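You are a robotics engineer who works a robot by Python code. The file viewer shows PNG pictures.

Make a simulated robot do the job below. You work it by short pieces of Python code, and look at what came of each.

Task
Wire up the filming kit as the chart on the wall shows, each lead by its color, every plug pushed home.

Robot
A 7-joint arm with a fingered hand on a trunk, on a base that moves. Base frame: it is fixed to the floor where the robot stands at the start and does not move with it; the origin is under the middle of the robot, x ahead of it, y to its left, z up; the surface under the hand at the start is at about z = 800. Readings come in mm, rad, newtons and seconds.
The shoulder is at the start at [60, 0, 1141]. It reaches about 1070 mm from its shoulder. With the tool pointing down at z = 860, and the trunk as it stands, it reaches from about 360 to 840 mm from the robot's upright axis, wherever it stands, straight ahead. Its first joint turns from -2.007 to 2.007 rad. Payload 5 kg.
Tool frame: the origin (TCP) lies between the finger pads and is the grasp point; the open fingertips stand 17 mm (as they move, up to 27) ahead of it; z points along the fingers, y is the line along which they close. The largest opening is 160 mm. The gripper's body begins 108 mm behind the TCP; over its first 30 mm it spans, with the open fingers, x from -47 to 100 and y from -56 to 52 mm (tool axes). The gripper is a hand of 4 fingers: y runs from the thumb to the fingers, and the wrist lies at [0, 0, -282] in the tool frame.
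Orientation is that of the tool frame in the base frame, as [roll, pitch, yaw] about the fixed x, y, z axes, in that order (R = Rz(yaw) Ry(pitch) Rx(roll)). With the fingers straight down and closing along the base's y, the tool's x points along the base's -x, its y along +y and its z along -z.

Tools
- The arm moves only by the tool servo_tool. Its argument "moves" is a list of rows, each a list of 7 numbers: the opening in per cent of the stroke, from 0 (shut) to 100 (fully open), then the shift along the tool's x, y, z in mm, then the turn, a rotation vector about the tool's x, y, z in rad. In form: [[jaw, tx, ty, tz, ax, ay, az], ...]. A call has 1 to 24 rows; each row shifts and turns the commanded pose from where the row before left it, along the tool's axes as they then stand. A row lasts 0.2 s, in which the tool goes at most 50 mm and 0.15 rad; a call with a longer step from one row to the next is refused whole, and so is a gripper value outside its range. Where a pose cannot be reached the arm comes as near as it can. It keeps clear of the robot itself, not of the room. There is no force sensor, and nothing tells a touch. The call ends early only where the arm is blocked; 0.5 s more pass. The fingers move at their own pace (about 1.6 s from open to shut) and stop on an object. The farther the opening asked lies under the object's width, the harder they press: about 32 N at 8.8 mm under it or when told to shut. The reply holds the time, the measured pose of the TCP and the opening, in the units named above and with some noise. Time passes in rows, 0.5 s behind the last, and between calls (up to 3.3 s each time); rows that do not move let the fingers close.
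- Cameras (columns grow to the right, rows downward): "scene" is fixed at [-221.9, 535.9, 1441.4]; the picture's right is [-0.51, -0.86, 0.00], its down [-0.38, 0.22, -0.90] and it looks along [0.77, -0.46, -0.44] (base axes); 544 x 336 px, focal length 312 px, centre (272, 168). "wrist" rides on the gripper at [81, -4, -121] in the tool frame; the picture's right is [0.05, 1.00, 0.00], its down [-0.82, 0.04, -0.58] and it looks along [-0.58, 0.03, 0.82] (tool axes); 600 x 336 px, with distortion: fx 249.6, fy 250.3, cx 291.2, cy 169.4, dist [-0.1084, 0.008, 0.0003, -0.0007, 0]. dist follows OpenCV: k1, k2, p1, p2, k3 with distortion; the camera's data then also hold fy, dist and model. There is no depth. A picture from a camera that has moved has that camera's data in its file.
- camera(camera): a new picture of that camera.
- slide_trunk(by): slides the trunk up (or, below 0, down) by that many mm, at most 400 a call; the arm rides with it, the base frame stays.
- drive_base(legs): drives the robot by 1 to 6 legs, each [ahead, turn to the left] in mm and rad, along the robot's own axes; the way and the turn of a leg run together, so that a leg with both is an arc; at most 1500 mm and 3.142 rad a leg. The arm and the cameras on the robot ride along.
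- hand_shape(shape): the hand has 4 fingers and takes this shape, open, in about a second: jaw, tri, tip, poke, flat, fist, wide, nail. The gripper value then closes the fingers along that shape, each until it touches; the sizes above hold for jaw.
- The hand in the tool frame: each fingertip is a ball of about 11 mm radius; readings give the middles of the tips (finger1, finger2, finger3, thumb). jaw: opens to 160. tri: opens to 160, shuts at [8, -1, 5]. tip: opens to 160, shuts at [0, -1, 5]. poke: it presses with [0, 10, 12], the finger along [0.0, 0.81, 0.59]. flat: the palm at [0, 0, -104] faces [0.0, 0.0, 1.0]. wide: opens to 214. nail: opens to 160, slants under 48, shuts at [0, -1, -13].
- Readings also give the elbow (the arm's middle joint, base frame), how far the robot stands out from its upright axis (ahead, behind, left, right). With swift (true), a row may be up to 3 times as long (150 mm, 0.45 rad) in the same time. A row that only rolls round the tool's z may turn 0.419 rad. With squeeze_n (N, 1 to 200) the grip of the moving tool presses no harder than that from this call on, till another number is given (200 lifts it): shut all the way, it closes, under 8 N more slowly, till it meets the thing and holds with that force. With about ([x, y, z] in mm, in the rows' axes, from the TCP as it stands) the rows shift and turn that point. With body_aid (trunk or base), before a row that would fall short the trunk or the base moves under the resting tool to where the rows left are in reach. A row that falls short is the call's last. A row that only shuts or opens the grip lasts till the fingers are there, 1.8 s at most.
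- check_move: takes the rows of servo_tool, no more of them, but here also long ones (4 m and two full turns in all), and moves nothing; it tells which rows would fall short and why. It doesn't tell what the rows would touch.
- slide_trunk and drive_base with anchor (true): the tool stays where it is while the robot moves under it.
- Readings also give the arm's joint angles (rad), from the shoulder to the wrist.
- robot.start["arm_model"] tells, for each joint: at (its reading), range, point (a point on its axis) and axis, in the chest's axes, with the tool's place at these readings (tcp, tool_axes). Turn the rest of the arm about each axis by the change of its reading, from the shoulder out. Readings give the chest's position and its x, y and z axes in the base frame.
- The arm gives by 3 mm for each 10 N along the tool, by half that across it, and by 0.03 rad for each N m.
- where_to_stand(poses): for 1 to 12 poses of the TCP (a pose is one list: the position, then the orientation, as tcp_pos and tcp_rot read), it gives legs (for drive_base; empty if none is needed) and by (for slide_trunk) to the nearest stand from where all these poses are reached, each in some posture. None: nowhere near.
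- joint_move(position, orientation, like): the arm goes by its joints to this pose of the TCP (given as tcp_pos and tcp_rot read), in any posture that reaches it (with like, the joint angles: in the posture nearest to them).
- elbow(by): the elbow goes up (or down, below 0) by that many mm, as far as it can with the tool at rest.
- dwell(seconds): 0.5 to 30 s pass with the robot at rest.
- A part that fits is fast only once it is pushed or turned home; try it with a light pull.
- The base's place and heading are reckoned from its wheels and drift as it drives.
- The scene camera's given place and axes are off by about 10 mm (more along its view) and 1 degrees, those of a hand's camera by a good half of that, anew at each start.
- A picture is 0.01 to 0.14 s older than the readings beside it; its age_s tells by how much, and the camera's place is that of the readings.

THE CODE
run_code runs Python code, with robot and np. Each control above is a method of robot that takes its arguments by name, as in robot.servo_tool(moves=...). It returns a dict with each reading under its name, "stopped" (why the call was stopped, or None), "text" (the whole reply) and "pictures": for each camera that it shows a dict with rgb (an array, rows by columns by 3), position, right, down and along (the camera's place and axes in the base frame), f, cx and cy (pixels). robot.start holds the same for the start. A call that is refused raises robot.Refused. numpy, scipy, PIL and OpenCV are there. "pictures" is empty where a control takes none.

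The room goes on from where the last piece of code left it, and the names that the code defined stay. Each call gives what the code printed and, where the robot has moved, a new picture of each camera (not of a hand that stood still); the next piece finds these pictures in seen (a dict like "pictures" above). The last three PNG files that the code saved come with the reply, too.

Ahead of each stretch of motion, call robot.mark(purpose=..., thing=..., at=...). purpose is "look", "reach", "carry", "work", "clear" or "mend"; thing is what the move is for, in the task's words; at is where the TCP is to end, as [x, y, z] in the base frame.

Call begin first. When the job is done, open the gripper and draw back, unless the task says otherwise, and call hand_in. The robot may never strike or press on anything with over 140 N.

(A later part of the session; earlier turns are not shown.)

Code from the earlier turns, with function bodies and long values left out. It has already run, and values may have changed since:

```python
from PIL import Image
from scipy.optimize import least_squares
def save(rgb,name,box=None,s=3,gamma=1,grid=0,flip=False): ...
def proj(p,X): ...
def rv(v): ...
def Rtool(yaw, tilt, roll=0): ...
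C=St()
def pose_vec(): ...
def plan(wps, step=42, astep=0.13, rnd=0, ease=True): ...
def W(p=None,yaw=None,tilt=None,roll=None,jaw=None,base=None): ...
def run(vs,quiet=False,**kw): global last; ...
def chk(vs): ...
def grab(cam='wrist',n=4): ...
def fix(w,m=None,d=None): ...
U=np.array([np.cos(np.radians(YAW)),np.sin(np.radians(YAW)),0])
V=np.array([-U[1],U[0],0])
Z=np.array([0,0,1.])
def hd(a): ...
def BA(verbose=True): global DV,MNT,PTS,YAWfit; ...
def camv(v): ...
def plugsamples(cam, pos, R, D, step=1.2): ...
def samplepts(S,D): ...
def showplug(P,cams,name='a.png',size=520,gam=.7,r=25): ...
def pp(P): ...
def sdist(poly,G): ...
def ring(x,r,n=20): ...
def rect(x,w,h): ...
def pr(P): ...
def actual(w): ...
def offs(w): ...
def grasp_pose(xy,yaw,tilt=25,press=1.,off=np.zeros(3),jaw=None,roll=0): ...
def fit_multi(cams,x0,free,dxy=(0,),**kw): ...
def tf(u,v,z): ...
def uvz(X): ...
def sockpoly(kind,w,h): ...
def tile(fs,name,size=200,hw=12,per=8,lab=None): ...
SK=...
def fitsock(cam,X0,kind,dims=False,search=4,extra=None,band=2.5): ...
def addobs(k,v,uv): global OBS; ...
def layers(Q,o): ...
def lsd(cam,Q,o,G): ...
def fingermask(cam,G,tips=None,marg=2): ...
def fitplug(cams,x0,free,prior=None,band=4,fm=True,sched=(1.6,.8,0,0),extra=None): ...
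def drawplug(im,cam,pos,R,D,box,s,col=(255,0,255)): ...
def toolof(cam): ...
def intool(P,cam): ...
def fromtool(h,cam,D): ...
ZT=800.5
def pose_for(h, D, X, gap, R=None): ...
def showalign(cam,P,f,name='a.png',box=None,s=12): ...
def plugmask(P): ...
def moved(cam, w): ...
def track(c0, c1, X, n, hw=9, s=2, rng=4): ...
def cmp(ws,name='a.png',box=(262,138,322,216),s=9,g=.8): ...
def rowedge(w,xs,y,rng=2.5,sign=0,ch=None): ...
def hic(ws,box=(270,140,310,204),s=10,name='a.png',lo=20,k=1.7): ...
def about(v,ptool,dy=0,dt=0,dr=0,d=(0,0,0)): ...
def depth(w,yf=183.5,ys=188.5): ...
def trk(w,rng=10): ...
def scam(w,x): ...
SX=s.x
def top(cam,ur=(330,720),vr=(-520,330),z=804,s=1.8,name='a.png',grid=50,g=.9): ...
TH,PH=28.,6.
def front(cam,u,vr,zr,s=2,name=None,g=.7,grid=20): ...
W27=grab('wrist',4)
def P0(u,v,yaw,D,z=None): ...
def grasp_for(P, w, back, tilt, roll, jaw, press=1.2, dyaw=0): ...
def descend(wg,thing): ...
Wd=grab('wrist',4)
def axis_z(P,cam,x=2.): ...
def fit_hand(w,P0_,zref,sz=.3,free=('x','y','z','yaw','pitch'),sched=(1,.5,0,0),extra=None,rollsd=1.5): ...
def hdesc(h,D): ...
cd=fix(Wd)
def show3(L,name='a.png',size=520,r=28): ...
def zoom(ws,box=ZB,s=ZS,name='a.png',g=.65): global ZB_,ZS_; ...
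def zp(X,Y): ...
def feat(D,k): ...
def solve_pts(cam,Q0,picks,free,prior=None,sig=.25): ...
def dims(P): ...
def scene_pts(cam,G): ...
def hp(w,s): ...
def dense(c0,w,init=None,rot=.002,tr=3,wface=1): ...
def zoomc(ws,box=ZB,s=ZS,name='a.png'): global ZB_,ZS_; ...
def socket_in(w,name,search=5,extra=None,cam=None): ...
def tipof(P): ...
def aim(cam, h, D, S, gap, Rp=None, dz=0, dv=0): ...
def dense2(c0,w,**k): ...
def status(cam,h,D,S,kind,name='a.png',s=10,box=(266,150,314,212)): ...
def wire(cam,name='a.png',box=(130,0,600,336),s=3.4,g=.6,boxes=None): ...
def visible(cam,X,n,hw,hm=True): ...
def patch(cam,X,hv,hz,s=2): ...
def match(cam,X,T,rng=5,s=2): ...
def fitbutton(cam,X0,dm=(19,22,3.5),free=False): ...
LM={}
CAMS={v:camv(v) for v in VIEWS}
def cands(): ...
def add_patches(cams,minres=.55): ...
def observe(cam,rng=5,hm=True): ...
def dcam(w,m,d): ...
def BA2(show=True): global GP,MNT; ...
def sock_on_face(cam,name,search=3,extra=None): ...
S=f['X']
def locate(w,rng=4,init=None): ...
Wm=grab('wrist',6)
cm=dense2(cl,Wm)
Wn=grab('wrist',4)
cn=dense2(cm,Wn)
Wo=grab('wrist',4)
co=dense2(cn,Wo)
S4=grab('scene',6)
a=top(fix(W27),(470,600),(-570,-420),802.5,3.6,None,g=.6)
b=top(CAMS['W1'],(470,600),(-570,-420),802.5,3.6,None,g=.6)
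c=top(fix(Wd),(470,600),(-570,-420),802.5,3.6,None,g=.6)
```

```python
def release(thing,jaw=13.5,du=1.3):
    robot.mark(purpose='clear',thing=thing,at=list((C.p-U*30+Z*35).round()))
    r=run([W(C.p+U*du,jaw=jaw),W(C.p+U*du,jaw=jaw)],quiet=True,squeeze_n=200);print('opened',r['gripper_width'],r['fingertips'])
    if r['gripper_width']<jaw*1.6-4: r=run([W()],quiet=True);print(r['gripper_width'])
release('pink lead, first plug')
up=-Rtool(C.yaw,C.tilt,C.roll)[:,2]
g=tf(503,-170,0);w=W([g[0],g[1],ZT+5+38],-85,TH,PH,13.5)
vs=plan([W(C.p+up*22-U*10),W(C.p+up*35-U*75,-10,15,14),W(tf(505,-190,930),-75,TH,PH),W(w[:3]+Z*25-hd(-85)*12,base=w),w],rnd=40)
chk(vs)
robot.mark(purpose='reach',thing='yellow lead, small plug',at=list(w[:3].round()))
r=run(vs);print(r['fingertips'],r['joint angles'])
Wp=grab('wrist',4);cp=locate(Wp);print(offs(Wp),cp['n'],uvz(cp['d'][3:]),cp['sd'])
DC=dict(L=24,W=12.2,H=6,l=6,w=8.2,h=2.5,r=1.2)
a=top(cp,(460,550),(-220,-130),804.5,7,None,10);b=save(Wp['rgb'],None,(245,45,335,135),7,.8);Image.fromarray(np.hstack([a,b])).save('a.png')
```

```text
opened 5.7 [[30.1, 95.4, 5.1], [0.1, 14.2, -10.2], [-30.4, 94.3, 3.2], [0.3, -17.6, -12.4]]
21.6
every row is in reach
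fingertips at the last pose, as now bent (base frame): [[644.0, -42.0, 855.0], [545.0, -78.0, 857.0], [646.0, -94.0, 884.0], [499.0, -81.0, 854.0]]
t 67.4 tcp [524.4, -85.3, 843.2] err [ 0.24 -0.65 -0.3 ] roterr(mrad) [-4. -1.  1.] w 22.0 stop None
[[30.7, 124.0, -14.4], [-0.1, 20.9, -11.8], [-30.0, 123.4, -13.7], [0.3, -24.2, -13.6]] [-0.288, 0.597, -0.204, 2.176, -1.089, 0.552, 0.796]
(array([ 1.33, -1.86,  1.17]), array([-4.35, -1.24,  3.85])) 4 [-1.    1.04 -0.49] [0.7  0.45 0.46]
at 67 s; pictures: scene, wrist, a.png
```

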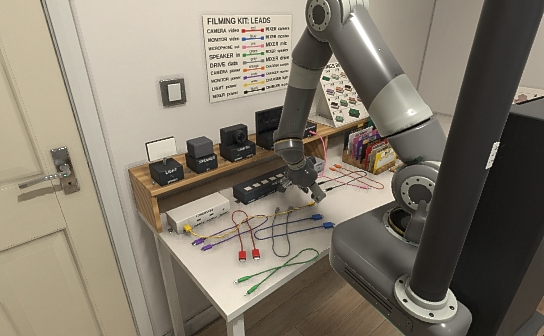

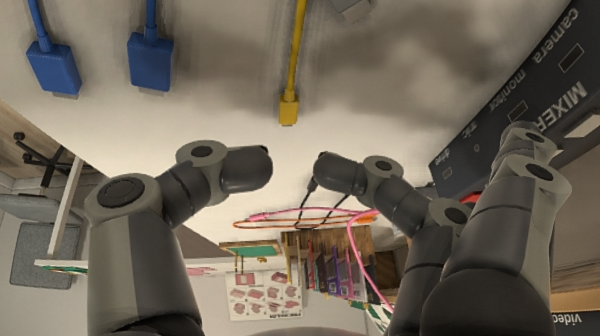

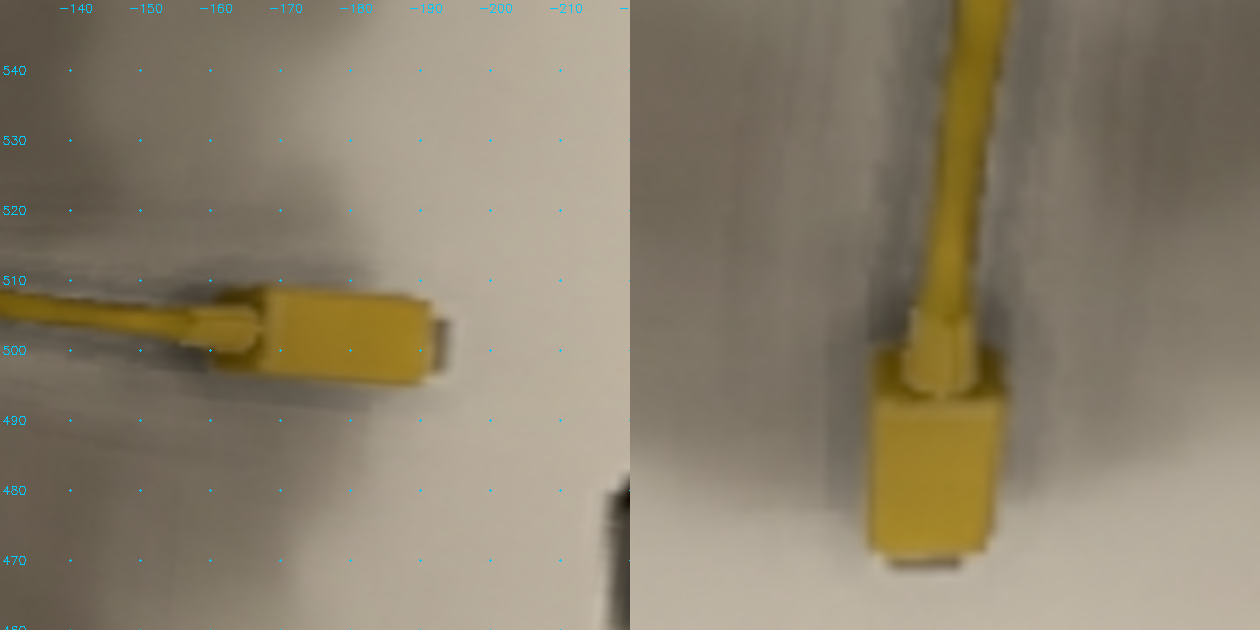

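```python
P=fitplug([cp],P0(501.3,-189.5,-94,DC),['x','y','yaw','L','W','H','l','w'],sched=(1,.5,0,0));pp(P)
def grasp_for(P,cam,back,tilt,roll,jaw,press=1.2,dyaw=0):
    g=P['pos']-(P['L']-back)*P['R'][:,0];yaw=P['yaw']+dyaw;yaw+=360*round((C.yaw-yaw)/360);R=Rtool(yaw,tilt,roll)
    low=min((R@np.array([x,y,1.]))[2] for x in(-6,6) for y in(-14,12))
    p=np.r_[g[:2]-(R@[0,-1.7,-2])[:2],ZT-low-press];off=toolof(cam)[0]-cam['cmd'][:3]
    return W(p-off*[1,1,.5],yaw,tilt,roll,jaw)
wg=grasp_for(P,cp,6.5,TH,PH,13.5);print(wg);PC=P
assert abs(P['yaw']+84.5)<4 and P['rms']<.9
Wa=descend(wg,'yellow lead, small plug');print(offs(Wa))
r=run([W(jaw=2)],squeeze_n=14);print(r['fingertips'])
Wb=grab('wrist',4);print(offs(Wb))
zoom([Wa,Wb],(255,125,325,200),11)
```

```text
{'L': 23.27, 'W': 12.22, 'H': 6.67, 'l': 5.32, 'w': 7.68, 'h': 2.5, 'r': 1.2, 'x': 525.26, 'y': -103.14, 'z': 803.5, 'yaw': -85.35, 'pitch': 0.0, 'roll': 0.0, 'rms': 0.57} {'x': 0.05, 'y': 0.18, 'yaw': 0.17, 'L': 0.15, 'W': 0.07, 'H': 0.22, 'l': 0.22, 'w': 0.25}
[525.68 -86.2  804.1  -85.35  28.     6.    13.5 ]
t 68.6 tcp [524.7, -85.7, 805.3] err [-0.98  0.5   1.2 ] roterr(mrad) [-2. -1. -3.] w 22.0 stop None
[[30.7, 124.0, -14.4], [-0.1, 20.9, -11.8], [-30.0, 123.4, -13.7], [0.3, -24.2, -13.6]]
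(array([ 0.07, -1.25,  0.22]), array([-3.22, -1.07,  0.44]))
t 70.1 tcp [524.9, -86.9, 804.9] err [-0.78 -0.7   0.8 ] roterr(mrad) [-2. -3. -2.] w 4.7 stop None
[[30.2, 115.1, -7.6], [-0.2, 11.5, -11.5], [-29.7, 111.7, -3.5], [-0.4, -16.8, -13.9]]
(array([ 1.09, -1.31,  0.56]), array([-1.47, -3.85,  0.73]))
at 70 s; pictures: scene, wrist, a.png
```

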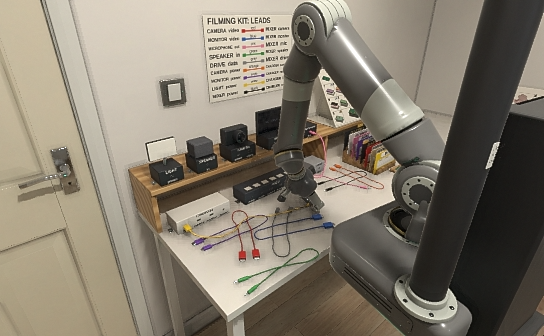

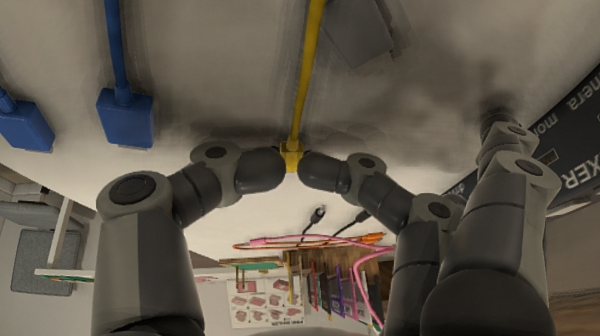

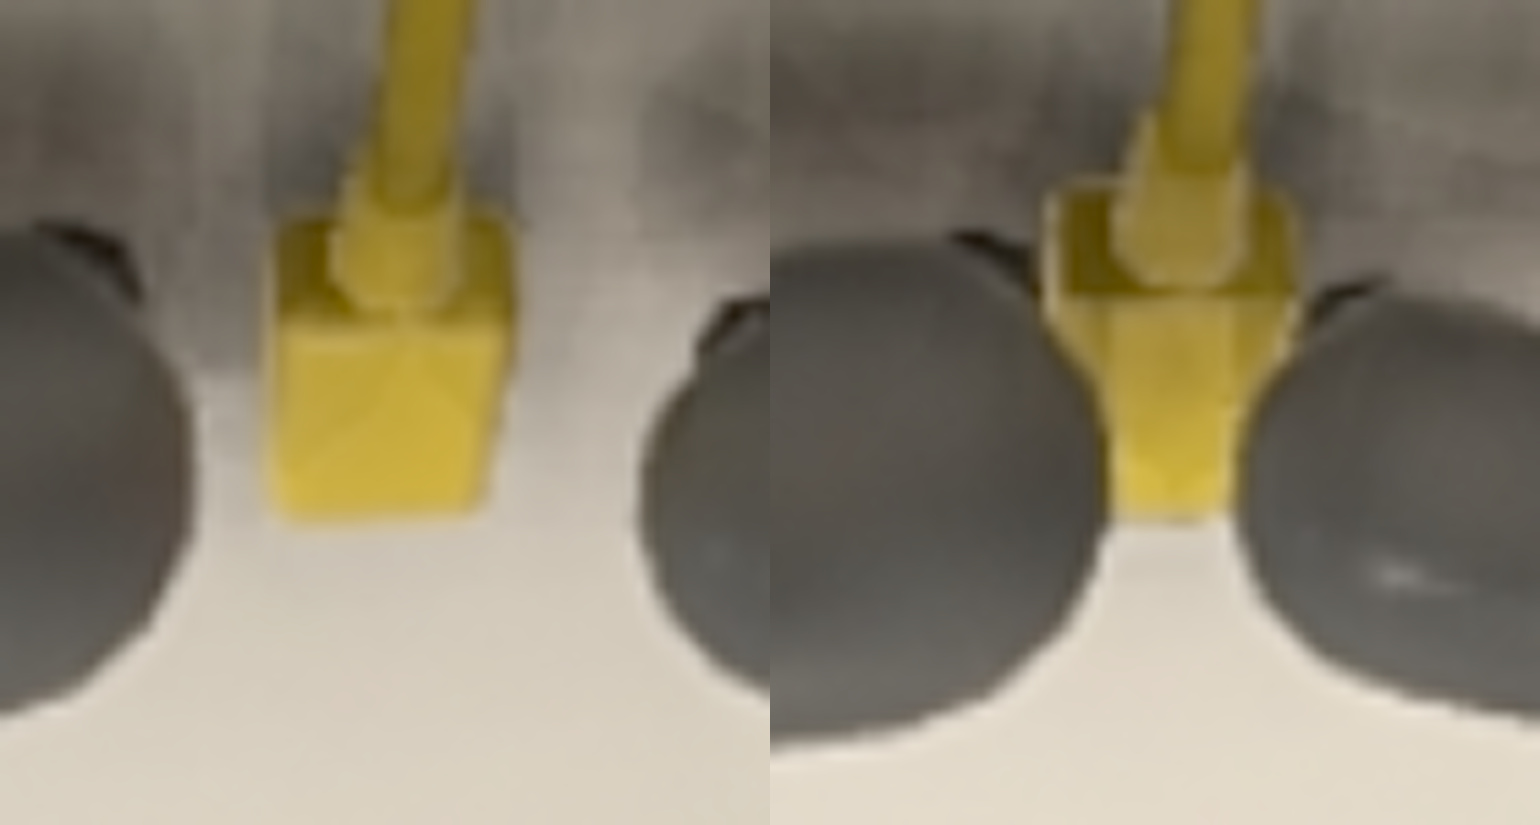

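```python
import inspect
S=grab('scene',6)
save(S['rgb'],'s.png',(0,0,544,336),2,1)
top(scam(S,SX),name='t.png')
zoom([Wa,Wb],(200,90,390,260),4,'a.png')
print(len(LM))
```

```text
61
at 70 s; pictures: s.png, t.png, a.png
```

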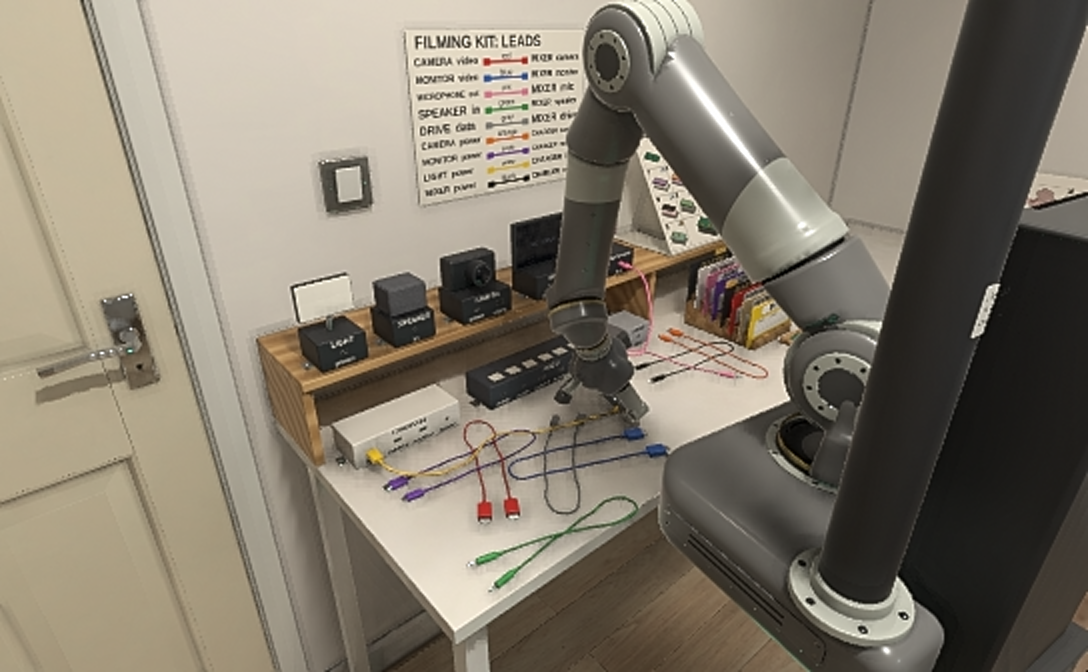

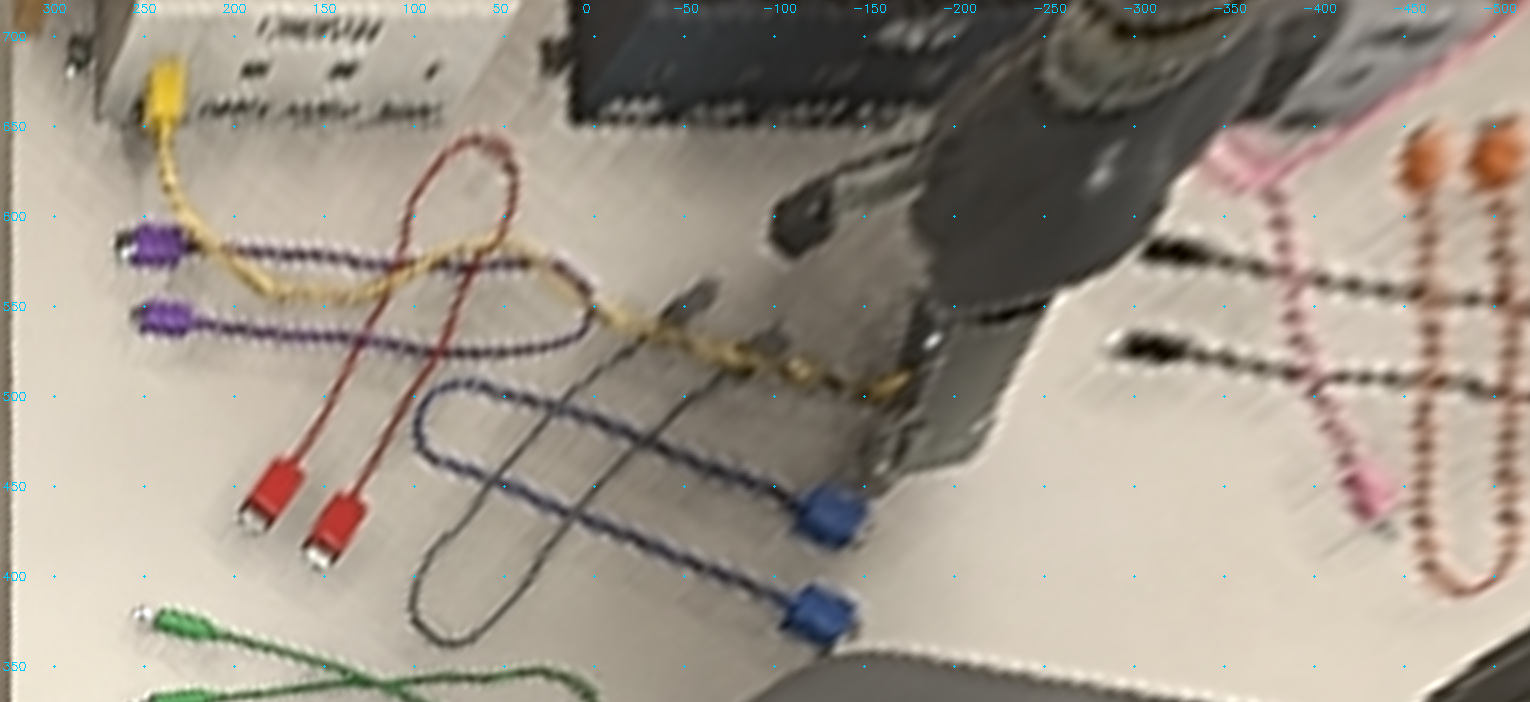

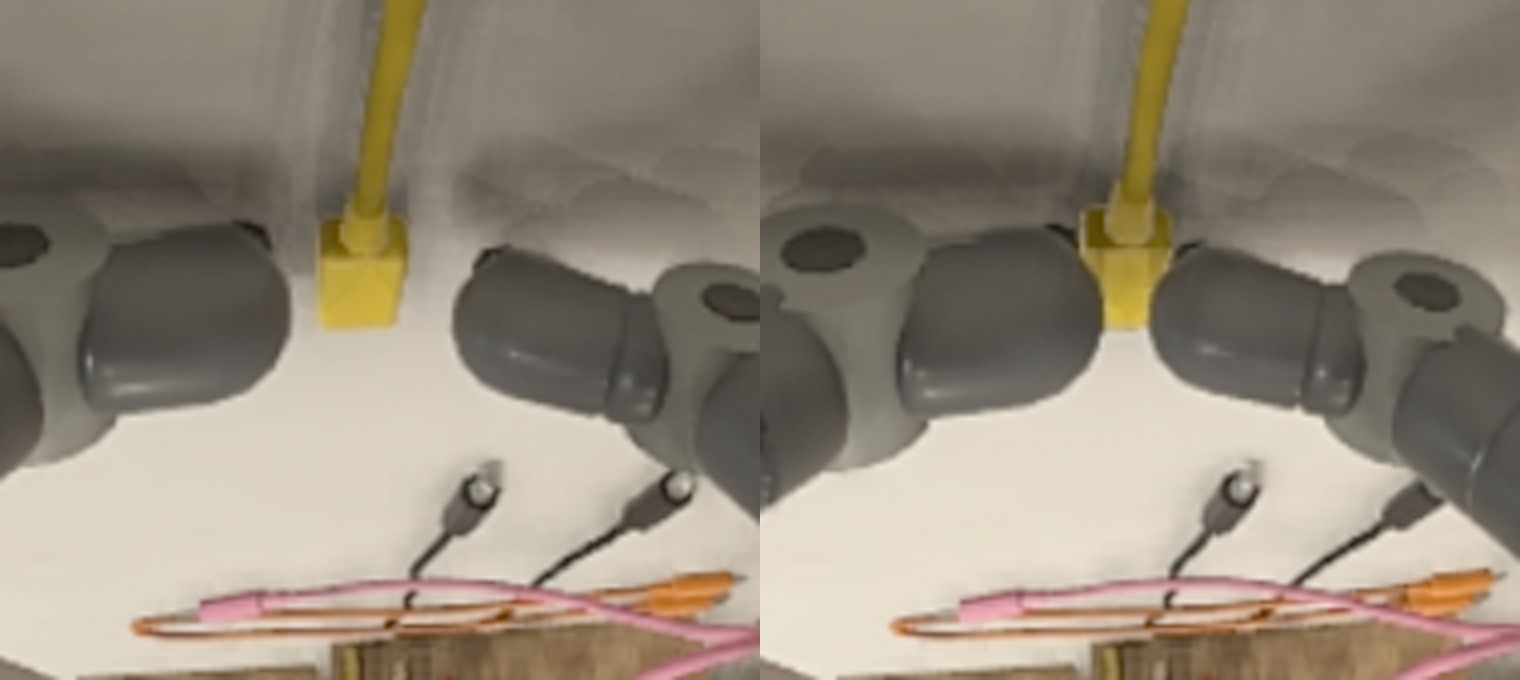

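```python
print(pose_vec())
robot.mark(purpose='carry',thing='yellow lead, USB-C plug',at=[636,356,984])
r=run([W(C.p+Z*4),W(C.p+Z*12),W(C.p+Z*20),W(C.p+Z*30)])
Wc=grab('wrist',4)
zoom([Wa,Wb,Wc],(265,125,315,200),10,'a.png')
```

```text
[525.68 -86.2  804.1  -85.35  28.     6.     2.  ]
t 71.4 tcp [525.2, -87.9, 836.4] err [-0.48 -1.7   2.3 ] roterr(mrad) [-2. -1. -1.] w 4.7 stop None
at 71 s; pictures: scene, wrist, a.png
```

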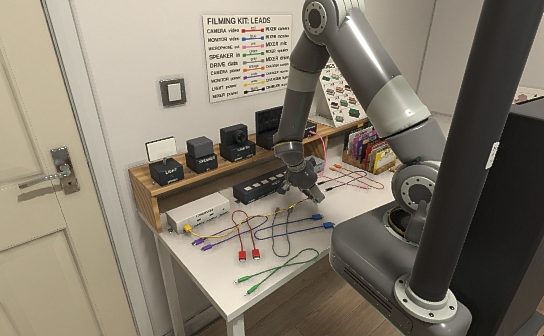

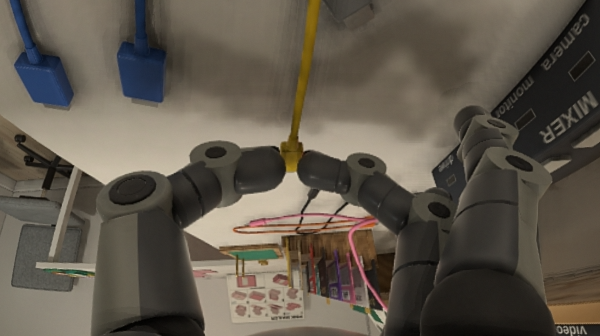

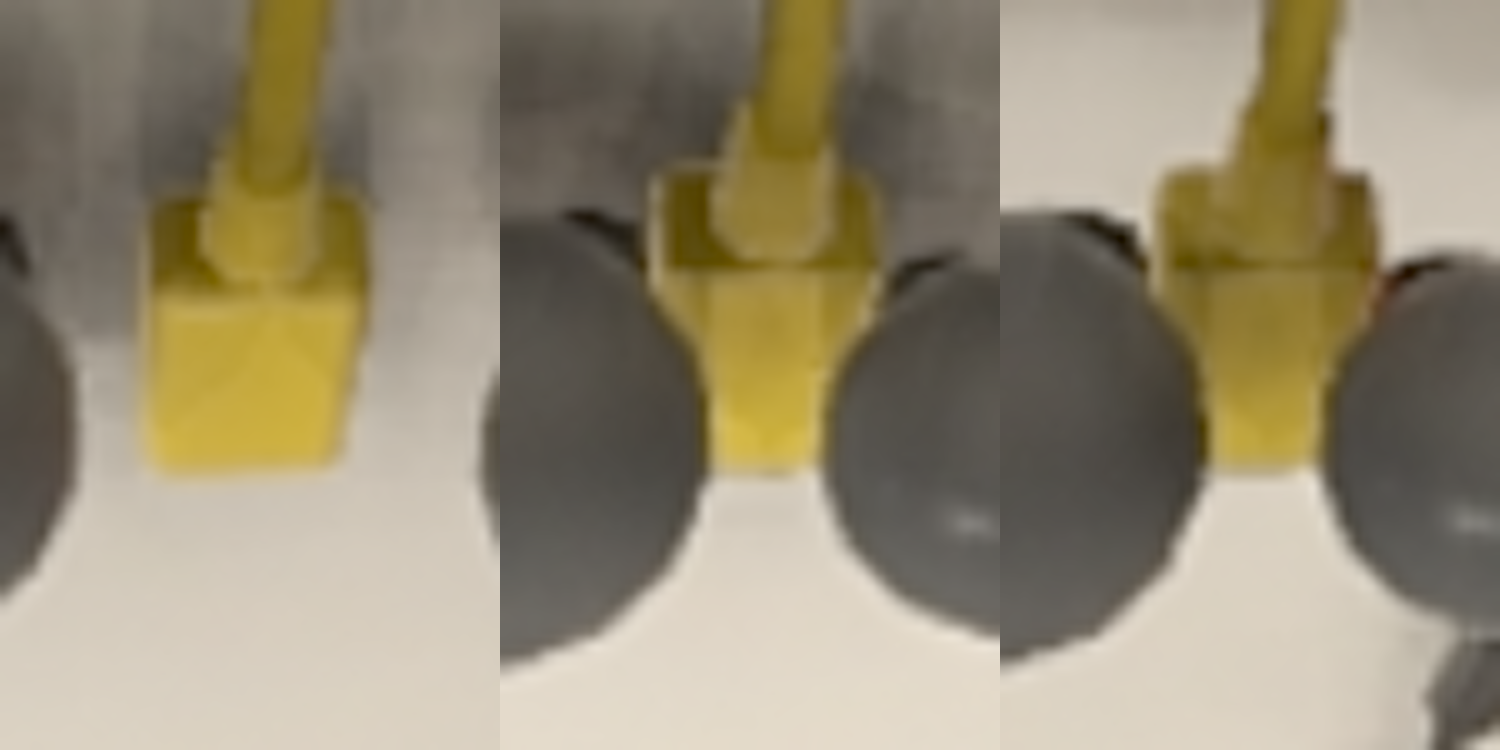

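```python
r=run([W(C.p+Z*4,jaw=0),W(C.p+Z*8,jaw=0),W(C.p+Z*12,jaw=0),W(C.p+Z*16,jaw=0)],squeeze_n=200);print(r['fingertips'])
Wd=grab('wrist',4)
zoom([Wa,Wc,Wd],(265,125,315,200),10,'a.png')
```

```text
t 72.6 tcp [526.9, -88.1, 851.7] err [ 1.22 -1.9   1.6 ] roterr(mrad) [-2. -1. -3.] w 1.1 stop None
[[30.2, 96.0, 3.3], [0.2, 12.3, -11.5], [-29.5, 94.3, 5.2], [-0.4, -16.9, -12.4]]
at 73 s; pictures: scene, wrist, a.png
```

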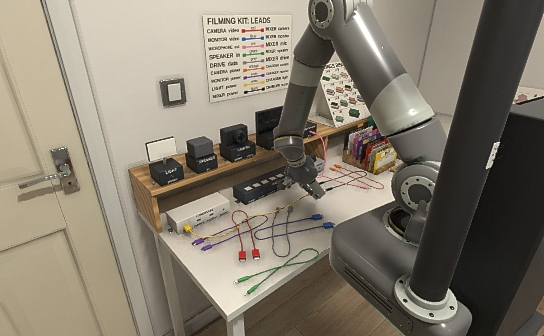

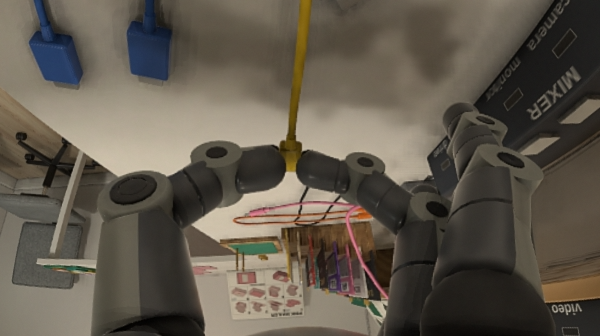

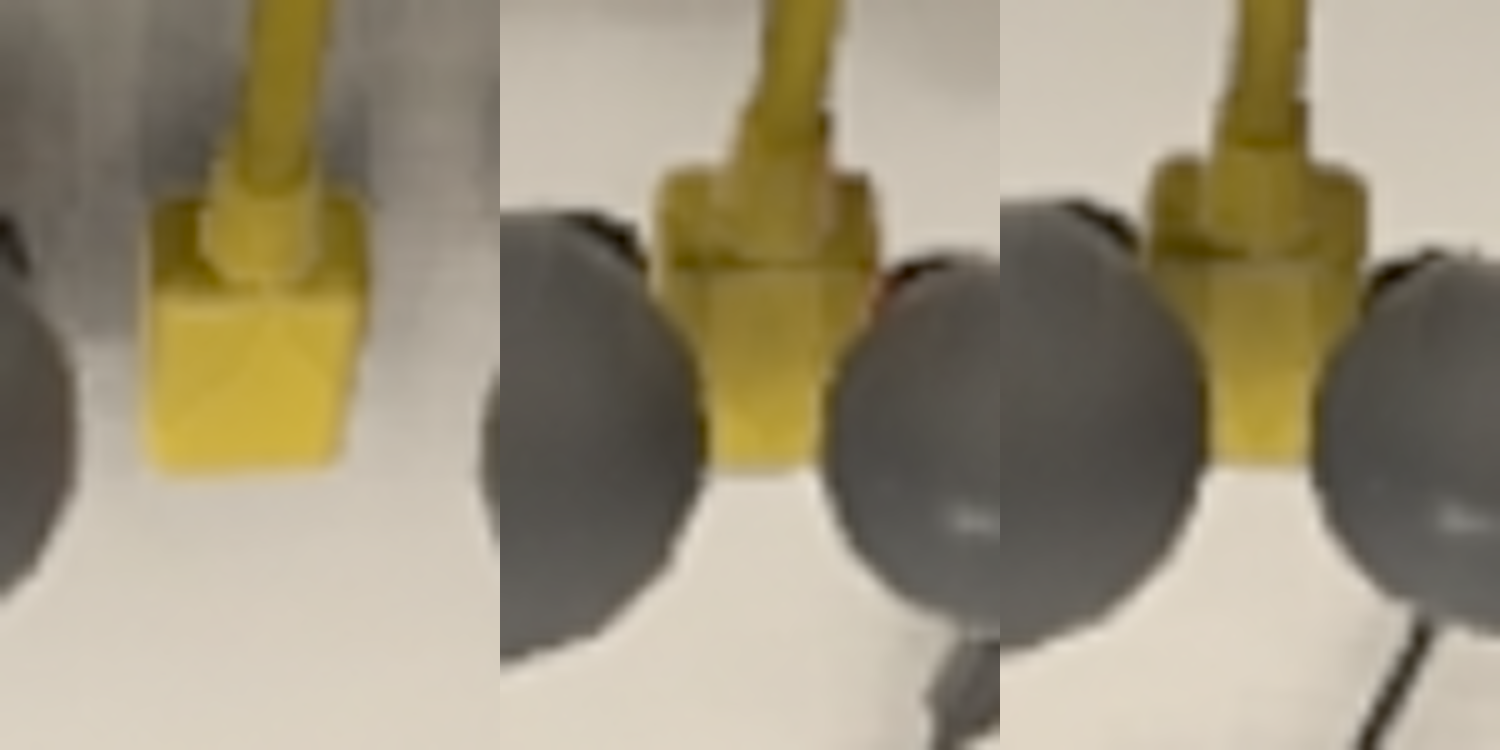

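```python
zoom([Wa,Wc,Wd],(265,125,315,200),10,'a.png')
DC=dict(L=23.3,W=12.2,H=6.6,l=6,w=8.2,h=2.5,r=1.2)
ca=locate(Wa);print(ca['n'],toolof(ca)[0]-Wa['cmd'][:3],ca['sd'])
Q=dict(PC);Q.update(DC)
Pa=solve_pts(ca,Q,dict(reR=zp(155,305),reL=zp(360,293),frR=zp(153,472),frL=zp(338,465),rbR=zp(158,200),rbL=zp(363,192)),['x','y','yaw','L','W','H'],lambda Q:[(Q['H']-6.6)/.3])
print({k:round(Pa[k],2) for k in 'x y z yaw L W H rms'.split()},Pa['sd'],'PC',PC['x'],PC['y'],PC['z'],PC['yaw'])
h=intool(Pa,ca);hdesc(h,Pa);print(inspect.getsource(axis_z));print(axis_z(h))
cd=fix(Wd)
Q=fromtool(h,cd,Pa)
for z0 in(-2,0,2):
    Pd=solve_pts(cd,Q,dict(reR=zp(1155,258),reL=zp(1361,265),rbR=zp(1160,163),rbL=zp(1361,171),front=zp(1258,465)),['x','y','z','yaw','pitch','roll'],lambda Q:[(axis_z(intool(Q,cd))-z0)/.1])
    h2=intool(Pd,cd);print(z0,Pd['rms']);hdesc(h2,Pd)
zoom([Wd],(275,160,305,190),24,'b.png',1.6)
```

```text
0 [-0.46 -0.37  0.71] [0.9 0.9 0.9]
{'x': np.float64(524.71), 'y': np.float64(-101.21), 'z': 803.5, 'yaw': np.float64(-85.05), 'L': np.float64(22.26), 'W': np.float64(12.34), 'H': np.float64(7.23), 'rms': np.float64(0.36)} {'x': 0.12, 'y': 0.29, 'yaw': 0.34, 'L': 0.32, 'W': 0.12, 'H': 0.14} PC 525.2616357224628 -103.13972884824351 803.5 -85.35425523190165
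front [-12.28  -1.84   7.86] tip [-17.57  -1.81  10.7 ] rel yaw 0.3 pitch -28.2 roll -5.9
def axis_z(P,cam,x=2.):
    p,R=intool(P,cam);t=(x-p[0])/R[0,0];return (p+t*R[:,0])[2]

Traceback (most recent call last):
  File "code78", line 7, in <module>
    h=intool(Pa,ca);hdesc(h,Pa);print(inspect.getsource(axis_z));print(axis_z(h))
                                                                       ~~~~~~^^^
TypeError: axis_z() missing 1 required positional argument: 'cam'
at 73 s; pictures: a.png
```

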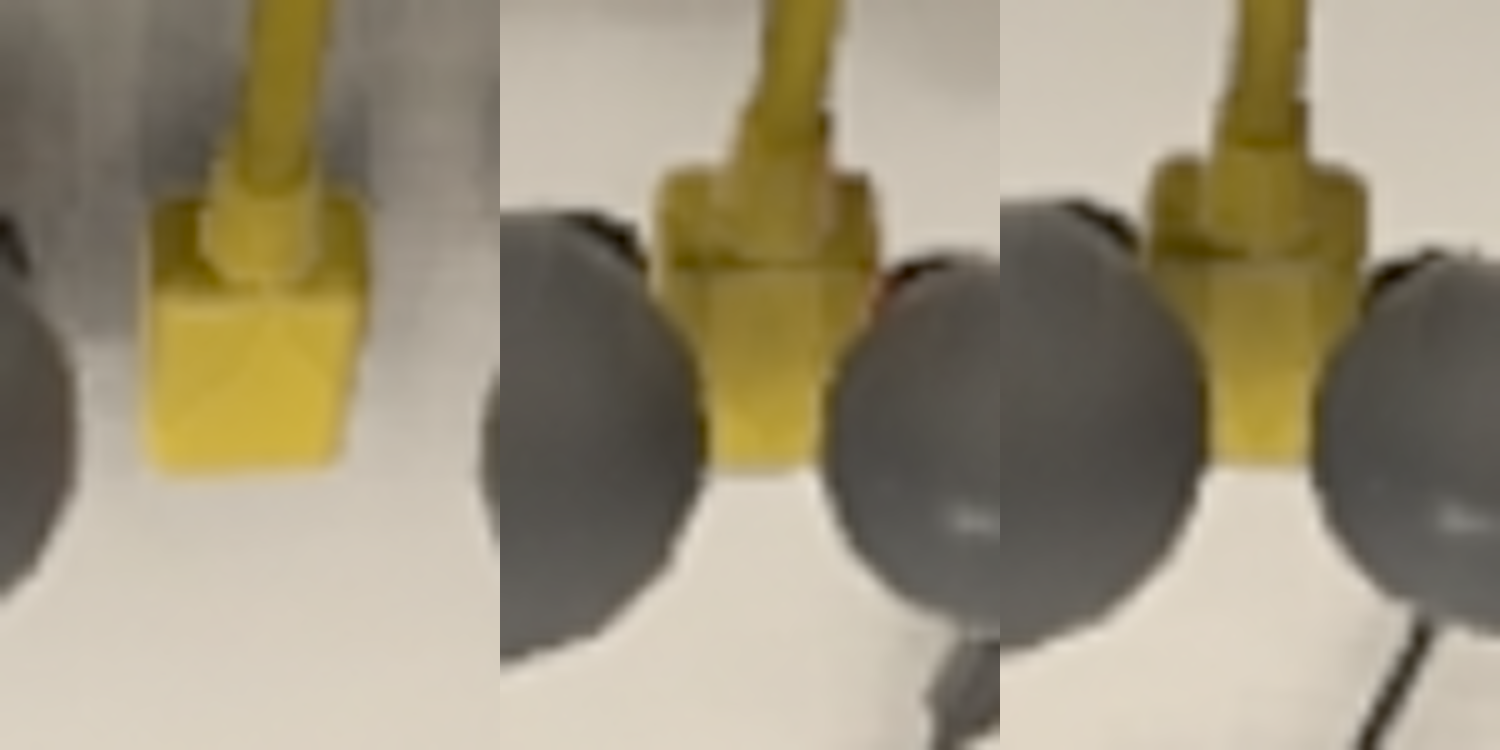

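```python
print('on table axis_z',axis_z(Pa,ca))
def back_of(h,D):   # distance from the plug's rear to the foot of the ball line on the plug axis; and the axis' distance under the ball line
    b=np.array([0,-2.3,-12.]);d=b-h[0];return D['L']+d@h[1][:,0],d@h[1][:,2]
print('table',back_of(h,Pa))
cd=fix(Wd);zoom([Wa,Wc,Wd],(265,125,315,200),10,'a.png')
Q=fromtool(h,cd,Pa)
for z0 in(-2,0,2,4):
    Pd=solve_pts(cd,Q,dict(reR=zp(1155,258),reL=zp(1361,265),rbR=zp(1160,163),rbL=zp(1361,171),front=zp(1258,465)),['x','y','z','yaw','pitch','roll'],lambda Q:[(axis_z(Q,cd)-z0)/.1])
    h2=intool(Pd,cd);print(z0,Pd['rms'],back_of(h2,Pd));hdesc(h2,Pd)
zoom([Wd],(275,160,305,190),24,'b.png',1.6)
```

```text
on table axis_z 0.19613700691111724
table (np.float64(2.0421347359934288), np.float64(11.588936979196257))
-2 0.3640991203775699 (np.float64(8.13327666789348), np.float64(9.991004379942764))
front [-8.73 -0.96  2.89] tip [-14.19  -0.64   5.35] rel yaw 3.4 pitch -24.2 roll 1.3
0 0.1992576597540932 (np.float64(5.665723569490787), np.float64(11.82185015047033))
front [-10.44  -0.89   5.44] tip [-15.94  -0.56   7.84] rel yaw 3.4 pitch -23.5 roll 1.3
2 0.1287576439359802 (np.float64(3.304321371191577), np.float64(13.679479433139743))
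front [-12.14  -0.82   7.93] tip [-17.66  -0.49  10.25] rel yaw 3.4 pitch -22.7 roll 1.2
4 0.22509941738201686 (np.float64(1.0563579332662876), np.float64(15.562644492650188))
front [-13.8   -0.76  10.34] tip [-19.35  -0.43  12.58] rel yaw 3.4 pitch -21.9 roll 1.2
at 73 s; pictures: a.png, b.png
```

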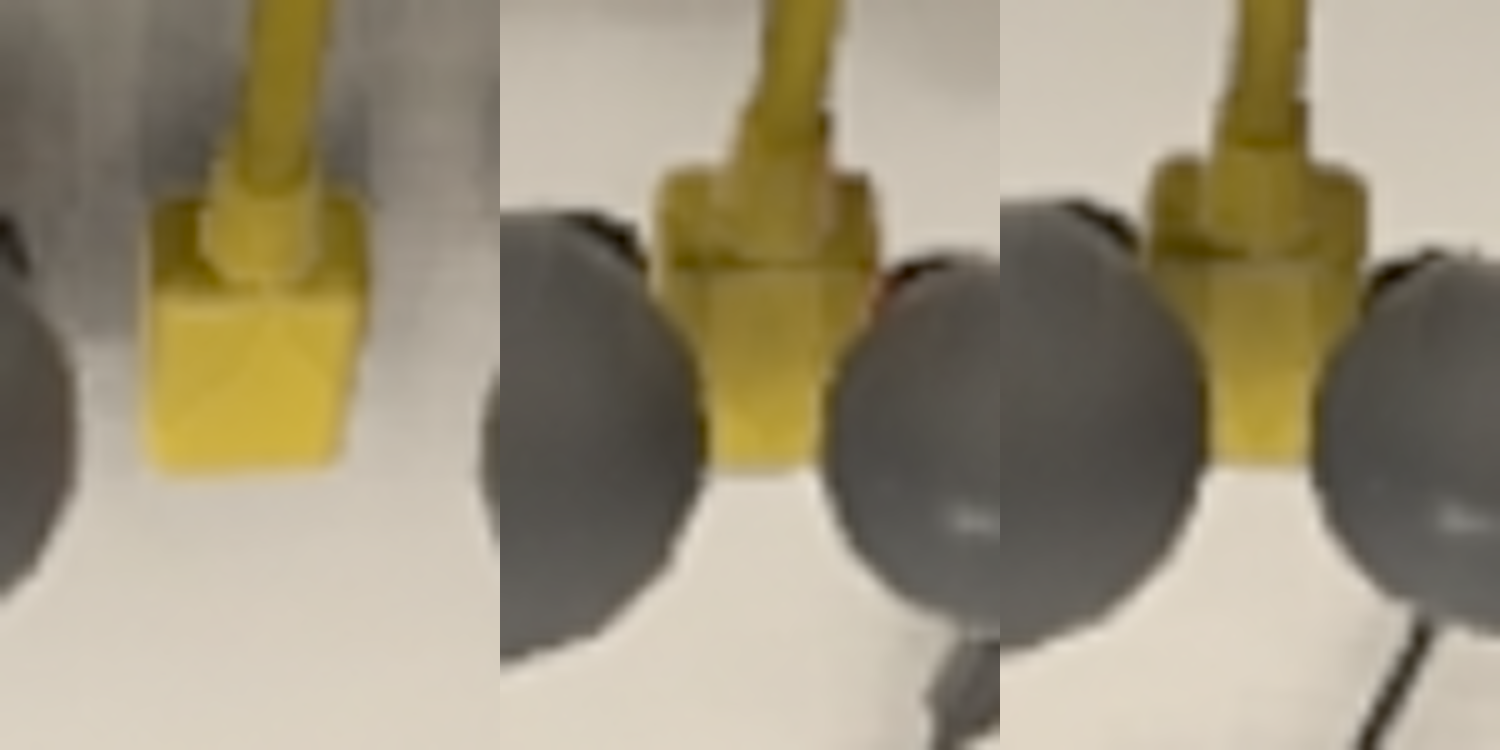

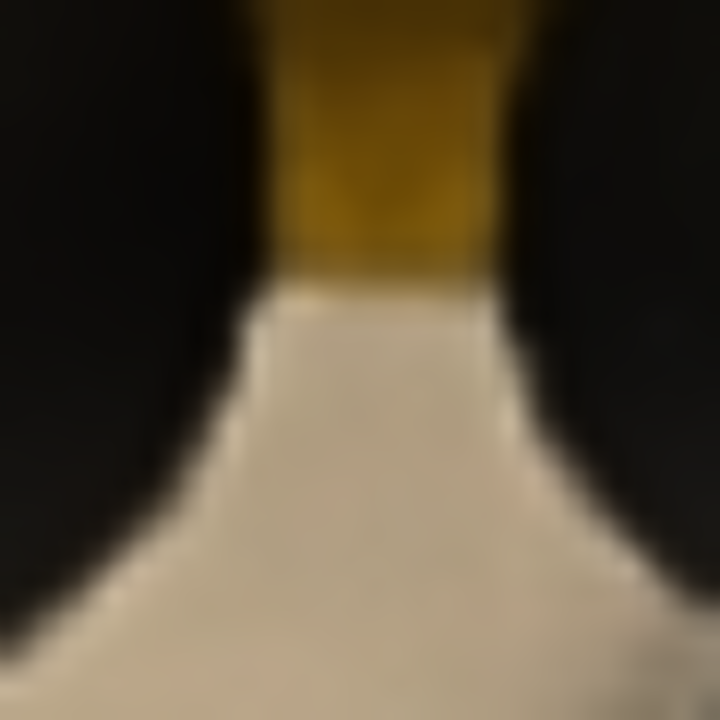

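```python
def solve2(cam,Q0,picks,free,prior=None,sig=.25):
    # picks: list of (feature, uv, mask)
    P={k:v for k,v in Q0.items() if np.isscalar(v)};P.setdefault('lr',10.)
    def res(x):
        Q=dict(P);Q.update(zip(free,x));pos,R=pr(Q);Q['pos'],Q['R']=pos,R
        if Q.get('round'):
            o=R.T@(cam['position']-pos);R=R@rv([np.arctan2(-o[1],o[2]),0,0])
        r=np.concatenate([(proj(cam,pos+R@np.array(feat(Q,k) if isinstance(k,str) else k))-uv)*np.array(m) for k,uv,m in picks])/sig
        return np.r_[r,prior(Q)] if prior else r
    s=least_squares(res,[P[k] for k in free]);P.update(zip(free,s.x));P['pos'],P['R']=pr(P);P['sd']=dict(zip(free,np.round(np.sqrt(np.diag(np.linalg.pinv(s.jac.T@s.jac))),2).tolist()));P['rms']=np.sqrt(np.mean(s.fun**2))*sig
    return P
F6=['x','y','z','yaw','pitch','roll']
zoom([Wa,Wc,Wd],(265,125,315,200),10,'a.png')
print('rel on table',(proj(ca,Pa['pos']+Pa['R']@feat(Pa,'rel'))-[265,125]+.5)*10)
Pd=solve2(cd,Q,[('reR',zp(1155,258),(1,1)),('reL',zp(1361,265),(1,1)),('rbR',zp(1160,163),(1,1)),('rbL',zp(1361,171),(1,1)),('front',zp(1258,465),(0,1)),('rel',zp(1270,148),(1,.3))],F6,lambda Q:[(axis_z(Q,cd)-2)/.1])
hC=intool(Pd,cd);hdesc(hC,Pd);print(Pd['rms'],Pd['sd'])
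DCc={k:Pd[k] for k in 'L W H l w h r lr'.split()}
Sx=LM['light']['X'] if 'light' in LM else SK['light'][0];print(uvz(Sx))
wp=pose_for(hC,DCc,Sx,12);print(wp)
w1=W(tf(520,-100,930),yaw=-65,tilt=26,roll=4);w2=W(wp[:3]-U*70+Z*5-V*25,base=wp)
vs=plan([w1,w2,wp],step=42,astep=.13,rnd=60);print(len(vs));chk(vs)
```

```text
rel on table [270.97 182.86]
front [-12.18  -1.98   7.99] tip [-17.71  -1.97  10.33] rel yaw 0.1 pitch -22.9 roll -1.6
0.18270979430513717 {'x': 0.3, 'y': 0.18, 'z': 0.17, 'yaw': 0.7, 'pitch': 0.57, 'roll': 0.72}
[706.7 246.  983.6]
[624.2  355.83 986.27   9.41  22.92   1.66   0.  ]
16
every row is in reach
fingertips at the last pose, as now bent (base frame): [[583.0, 446.0, 974.0], [618.0, 366.0, 998.0], [638.0, 454.0, 997.0], [622.0, 337.0, 999.0]]
at 73 s; pictures: scene, wrist, a.png
```

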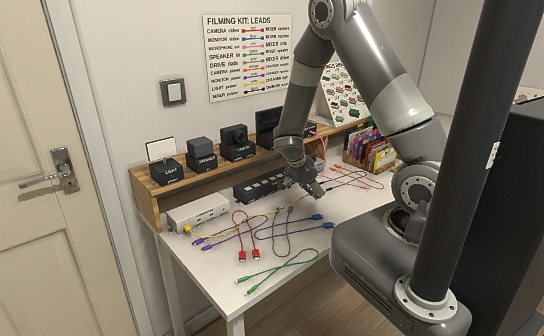

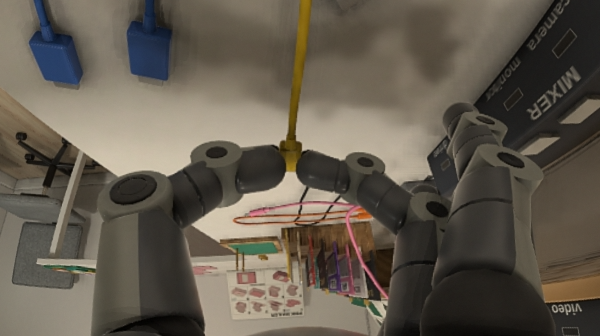

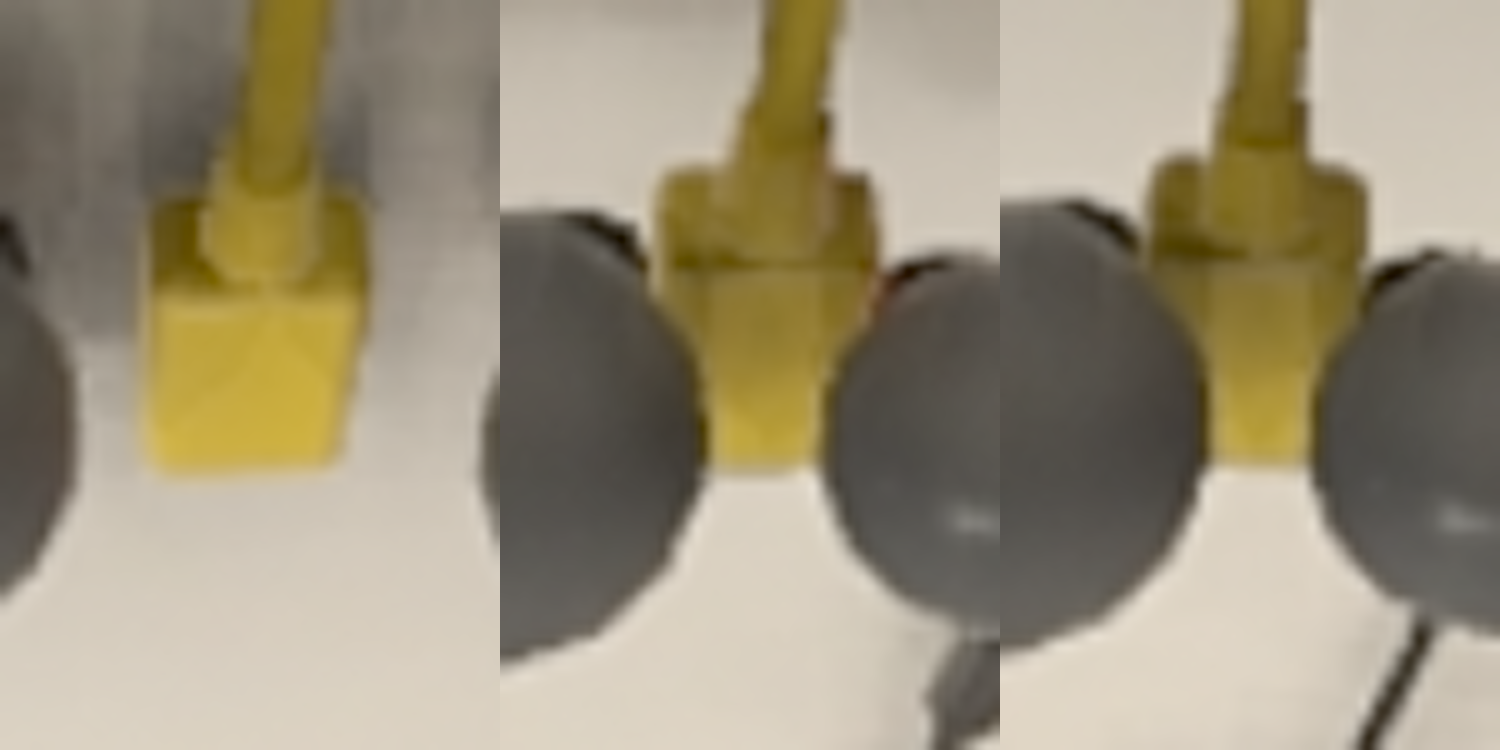

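```python
robot.mark(purpose='carry',thing='yellow lead, USB-C plug to LIGHT power',at=list(wp[:3].round()))
r=run(vs);print(r['fingertips'])
We=grab('wrist',6)
zoom([Wd,We],(255,125,325,205),10,'a.png')
ce=locate(We);print(ce['n'],list(ce['ob']),uvz(toolof(ce)[0]-We['cmd'][:3]),ce['sd'])
```

```text
t 76.3 tcp [626.0, 355.8, 987.8] err [ 1.8  -0.03  1.53] roterr(mrad) [-4.  2.  3.] w 1.1 stop None
[[29.5, 95.4, 4.1], [0.2, 12.3, -11.5], [-30.6, 94.1, 4.7], [-0.4, -16.9, -12.4]]
1 ['btn0'] [-0.04 -0.67  1.29] [0.87 1.02 0.77]
at 77 s; pictures: scene, wrist, a.png
```

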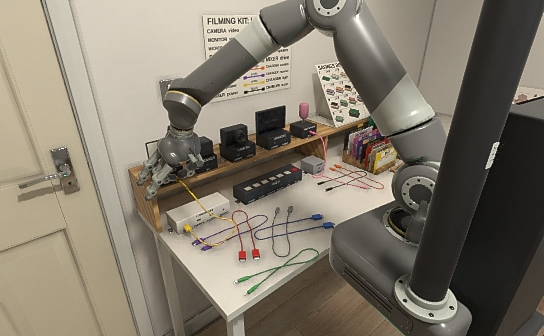

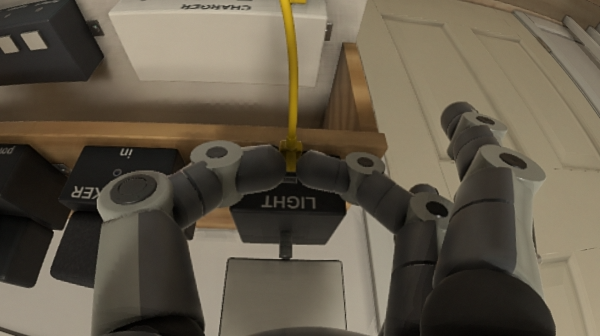

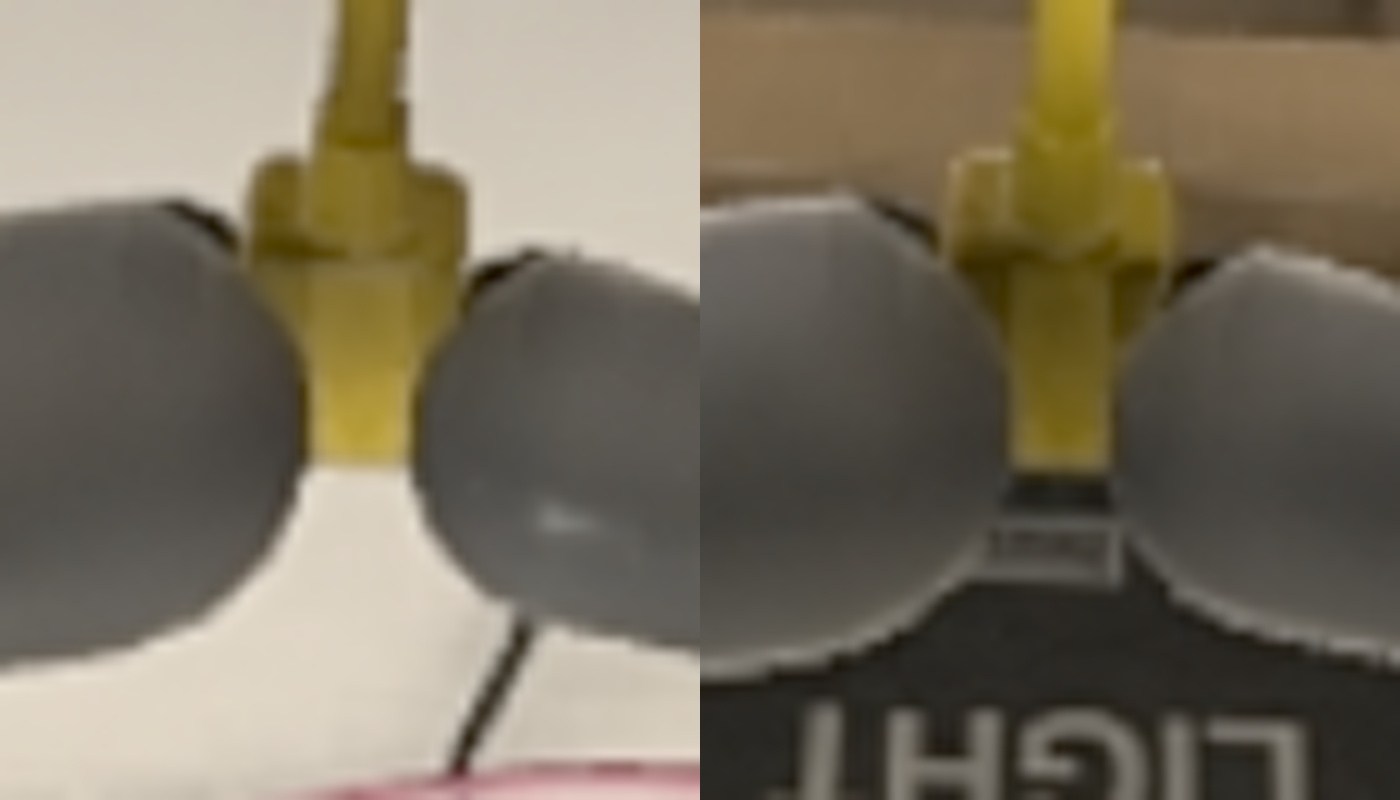

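```python
f=fitsock(ce,SK['light'][0],'C',search=4,extra=lambda cam,G:(G[:,0]>283.5)&(G[:,0]<298.5)&(G[:,1]>175.5))
print(uvz(f['X']),f['r2'],f['cf'],f['x'])
P,im=status(ce,hC,DCc,f['X'],'C',s=14,box=(270,150,312,200))
```

```text
[706.7 246.4 983.9] 0.8710424861351477 [ 18.46   5.04 -10.03  52.39  31.37] [0.4 0.3]
tip - socket (u,v,z) [-12.04  -1.05   1.02] yaw 0.1 pitch 0.1 roll -0.2
at 77 s; pictures: a.png
```

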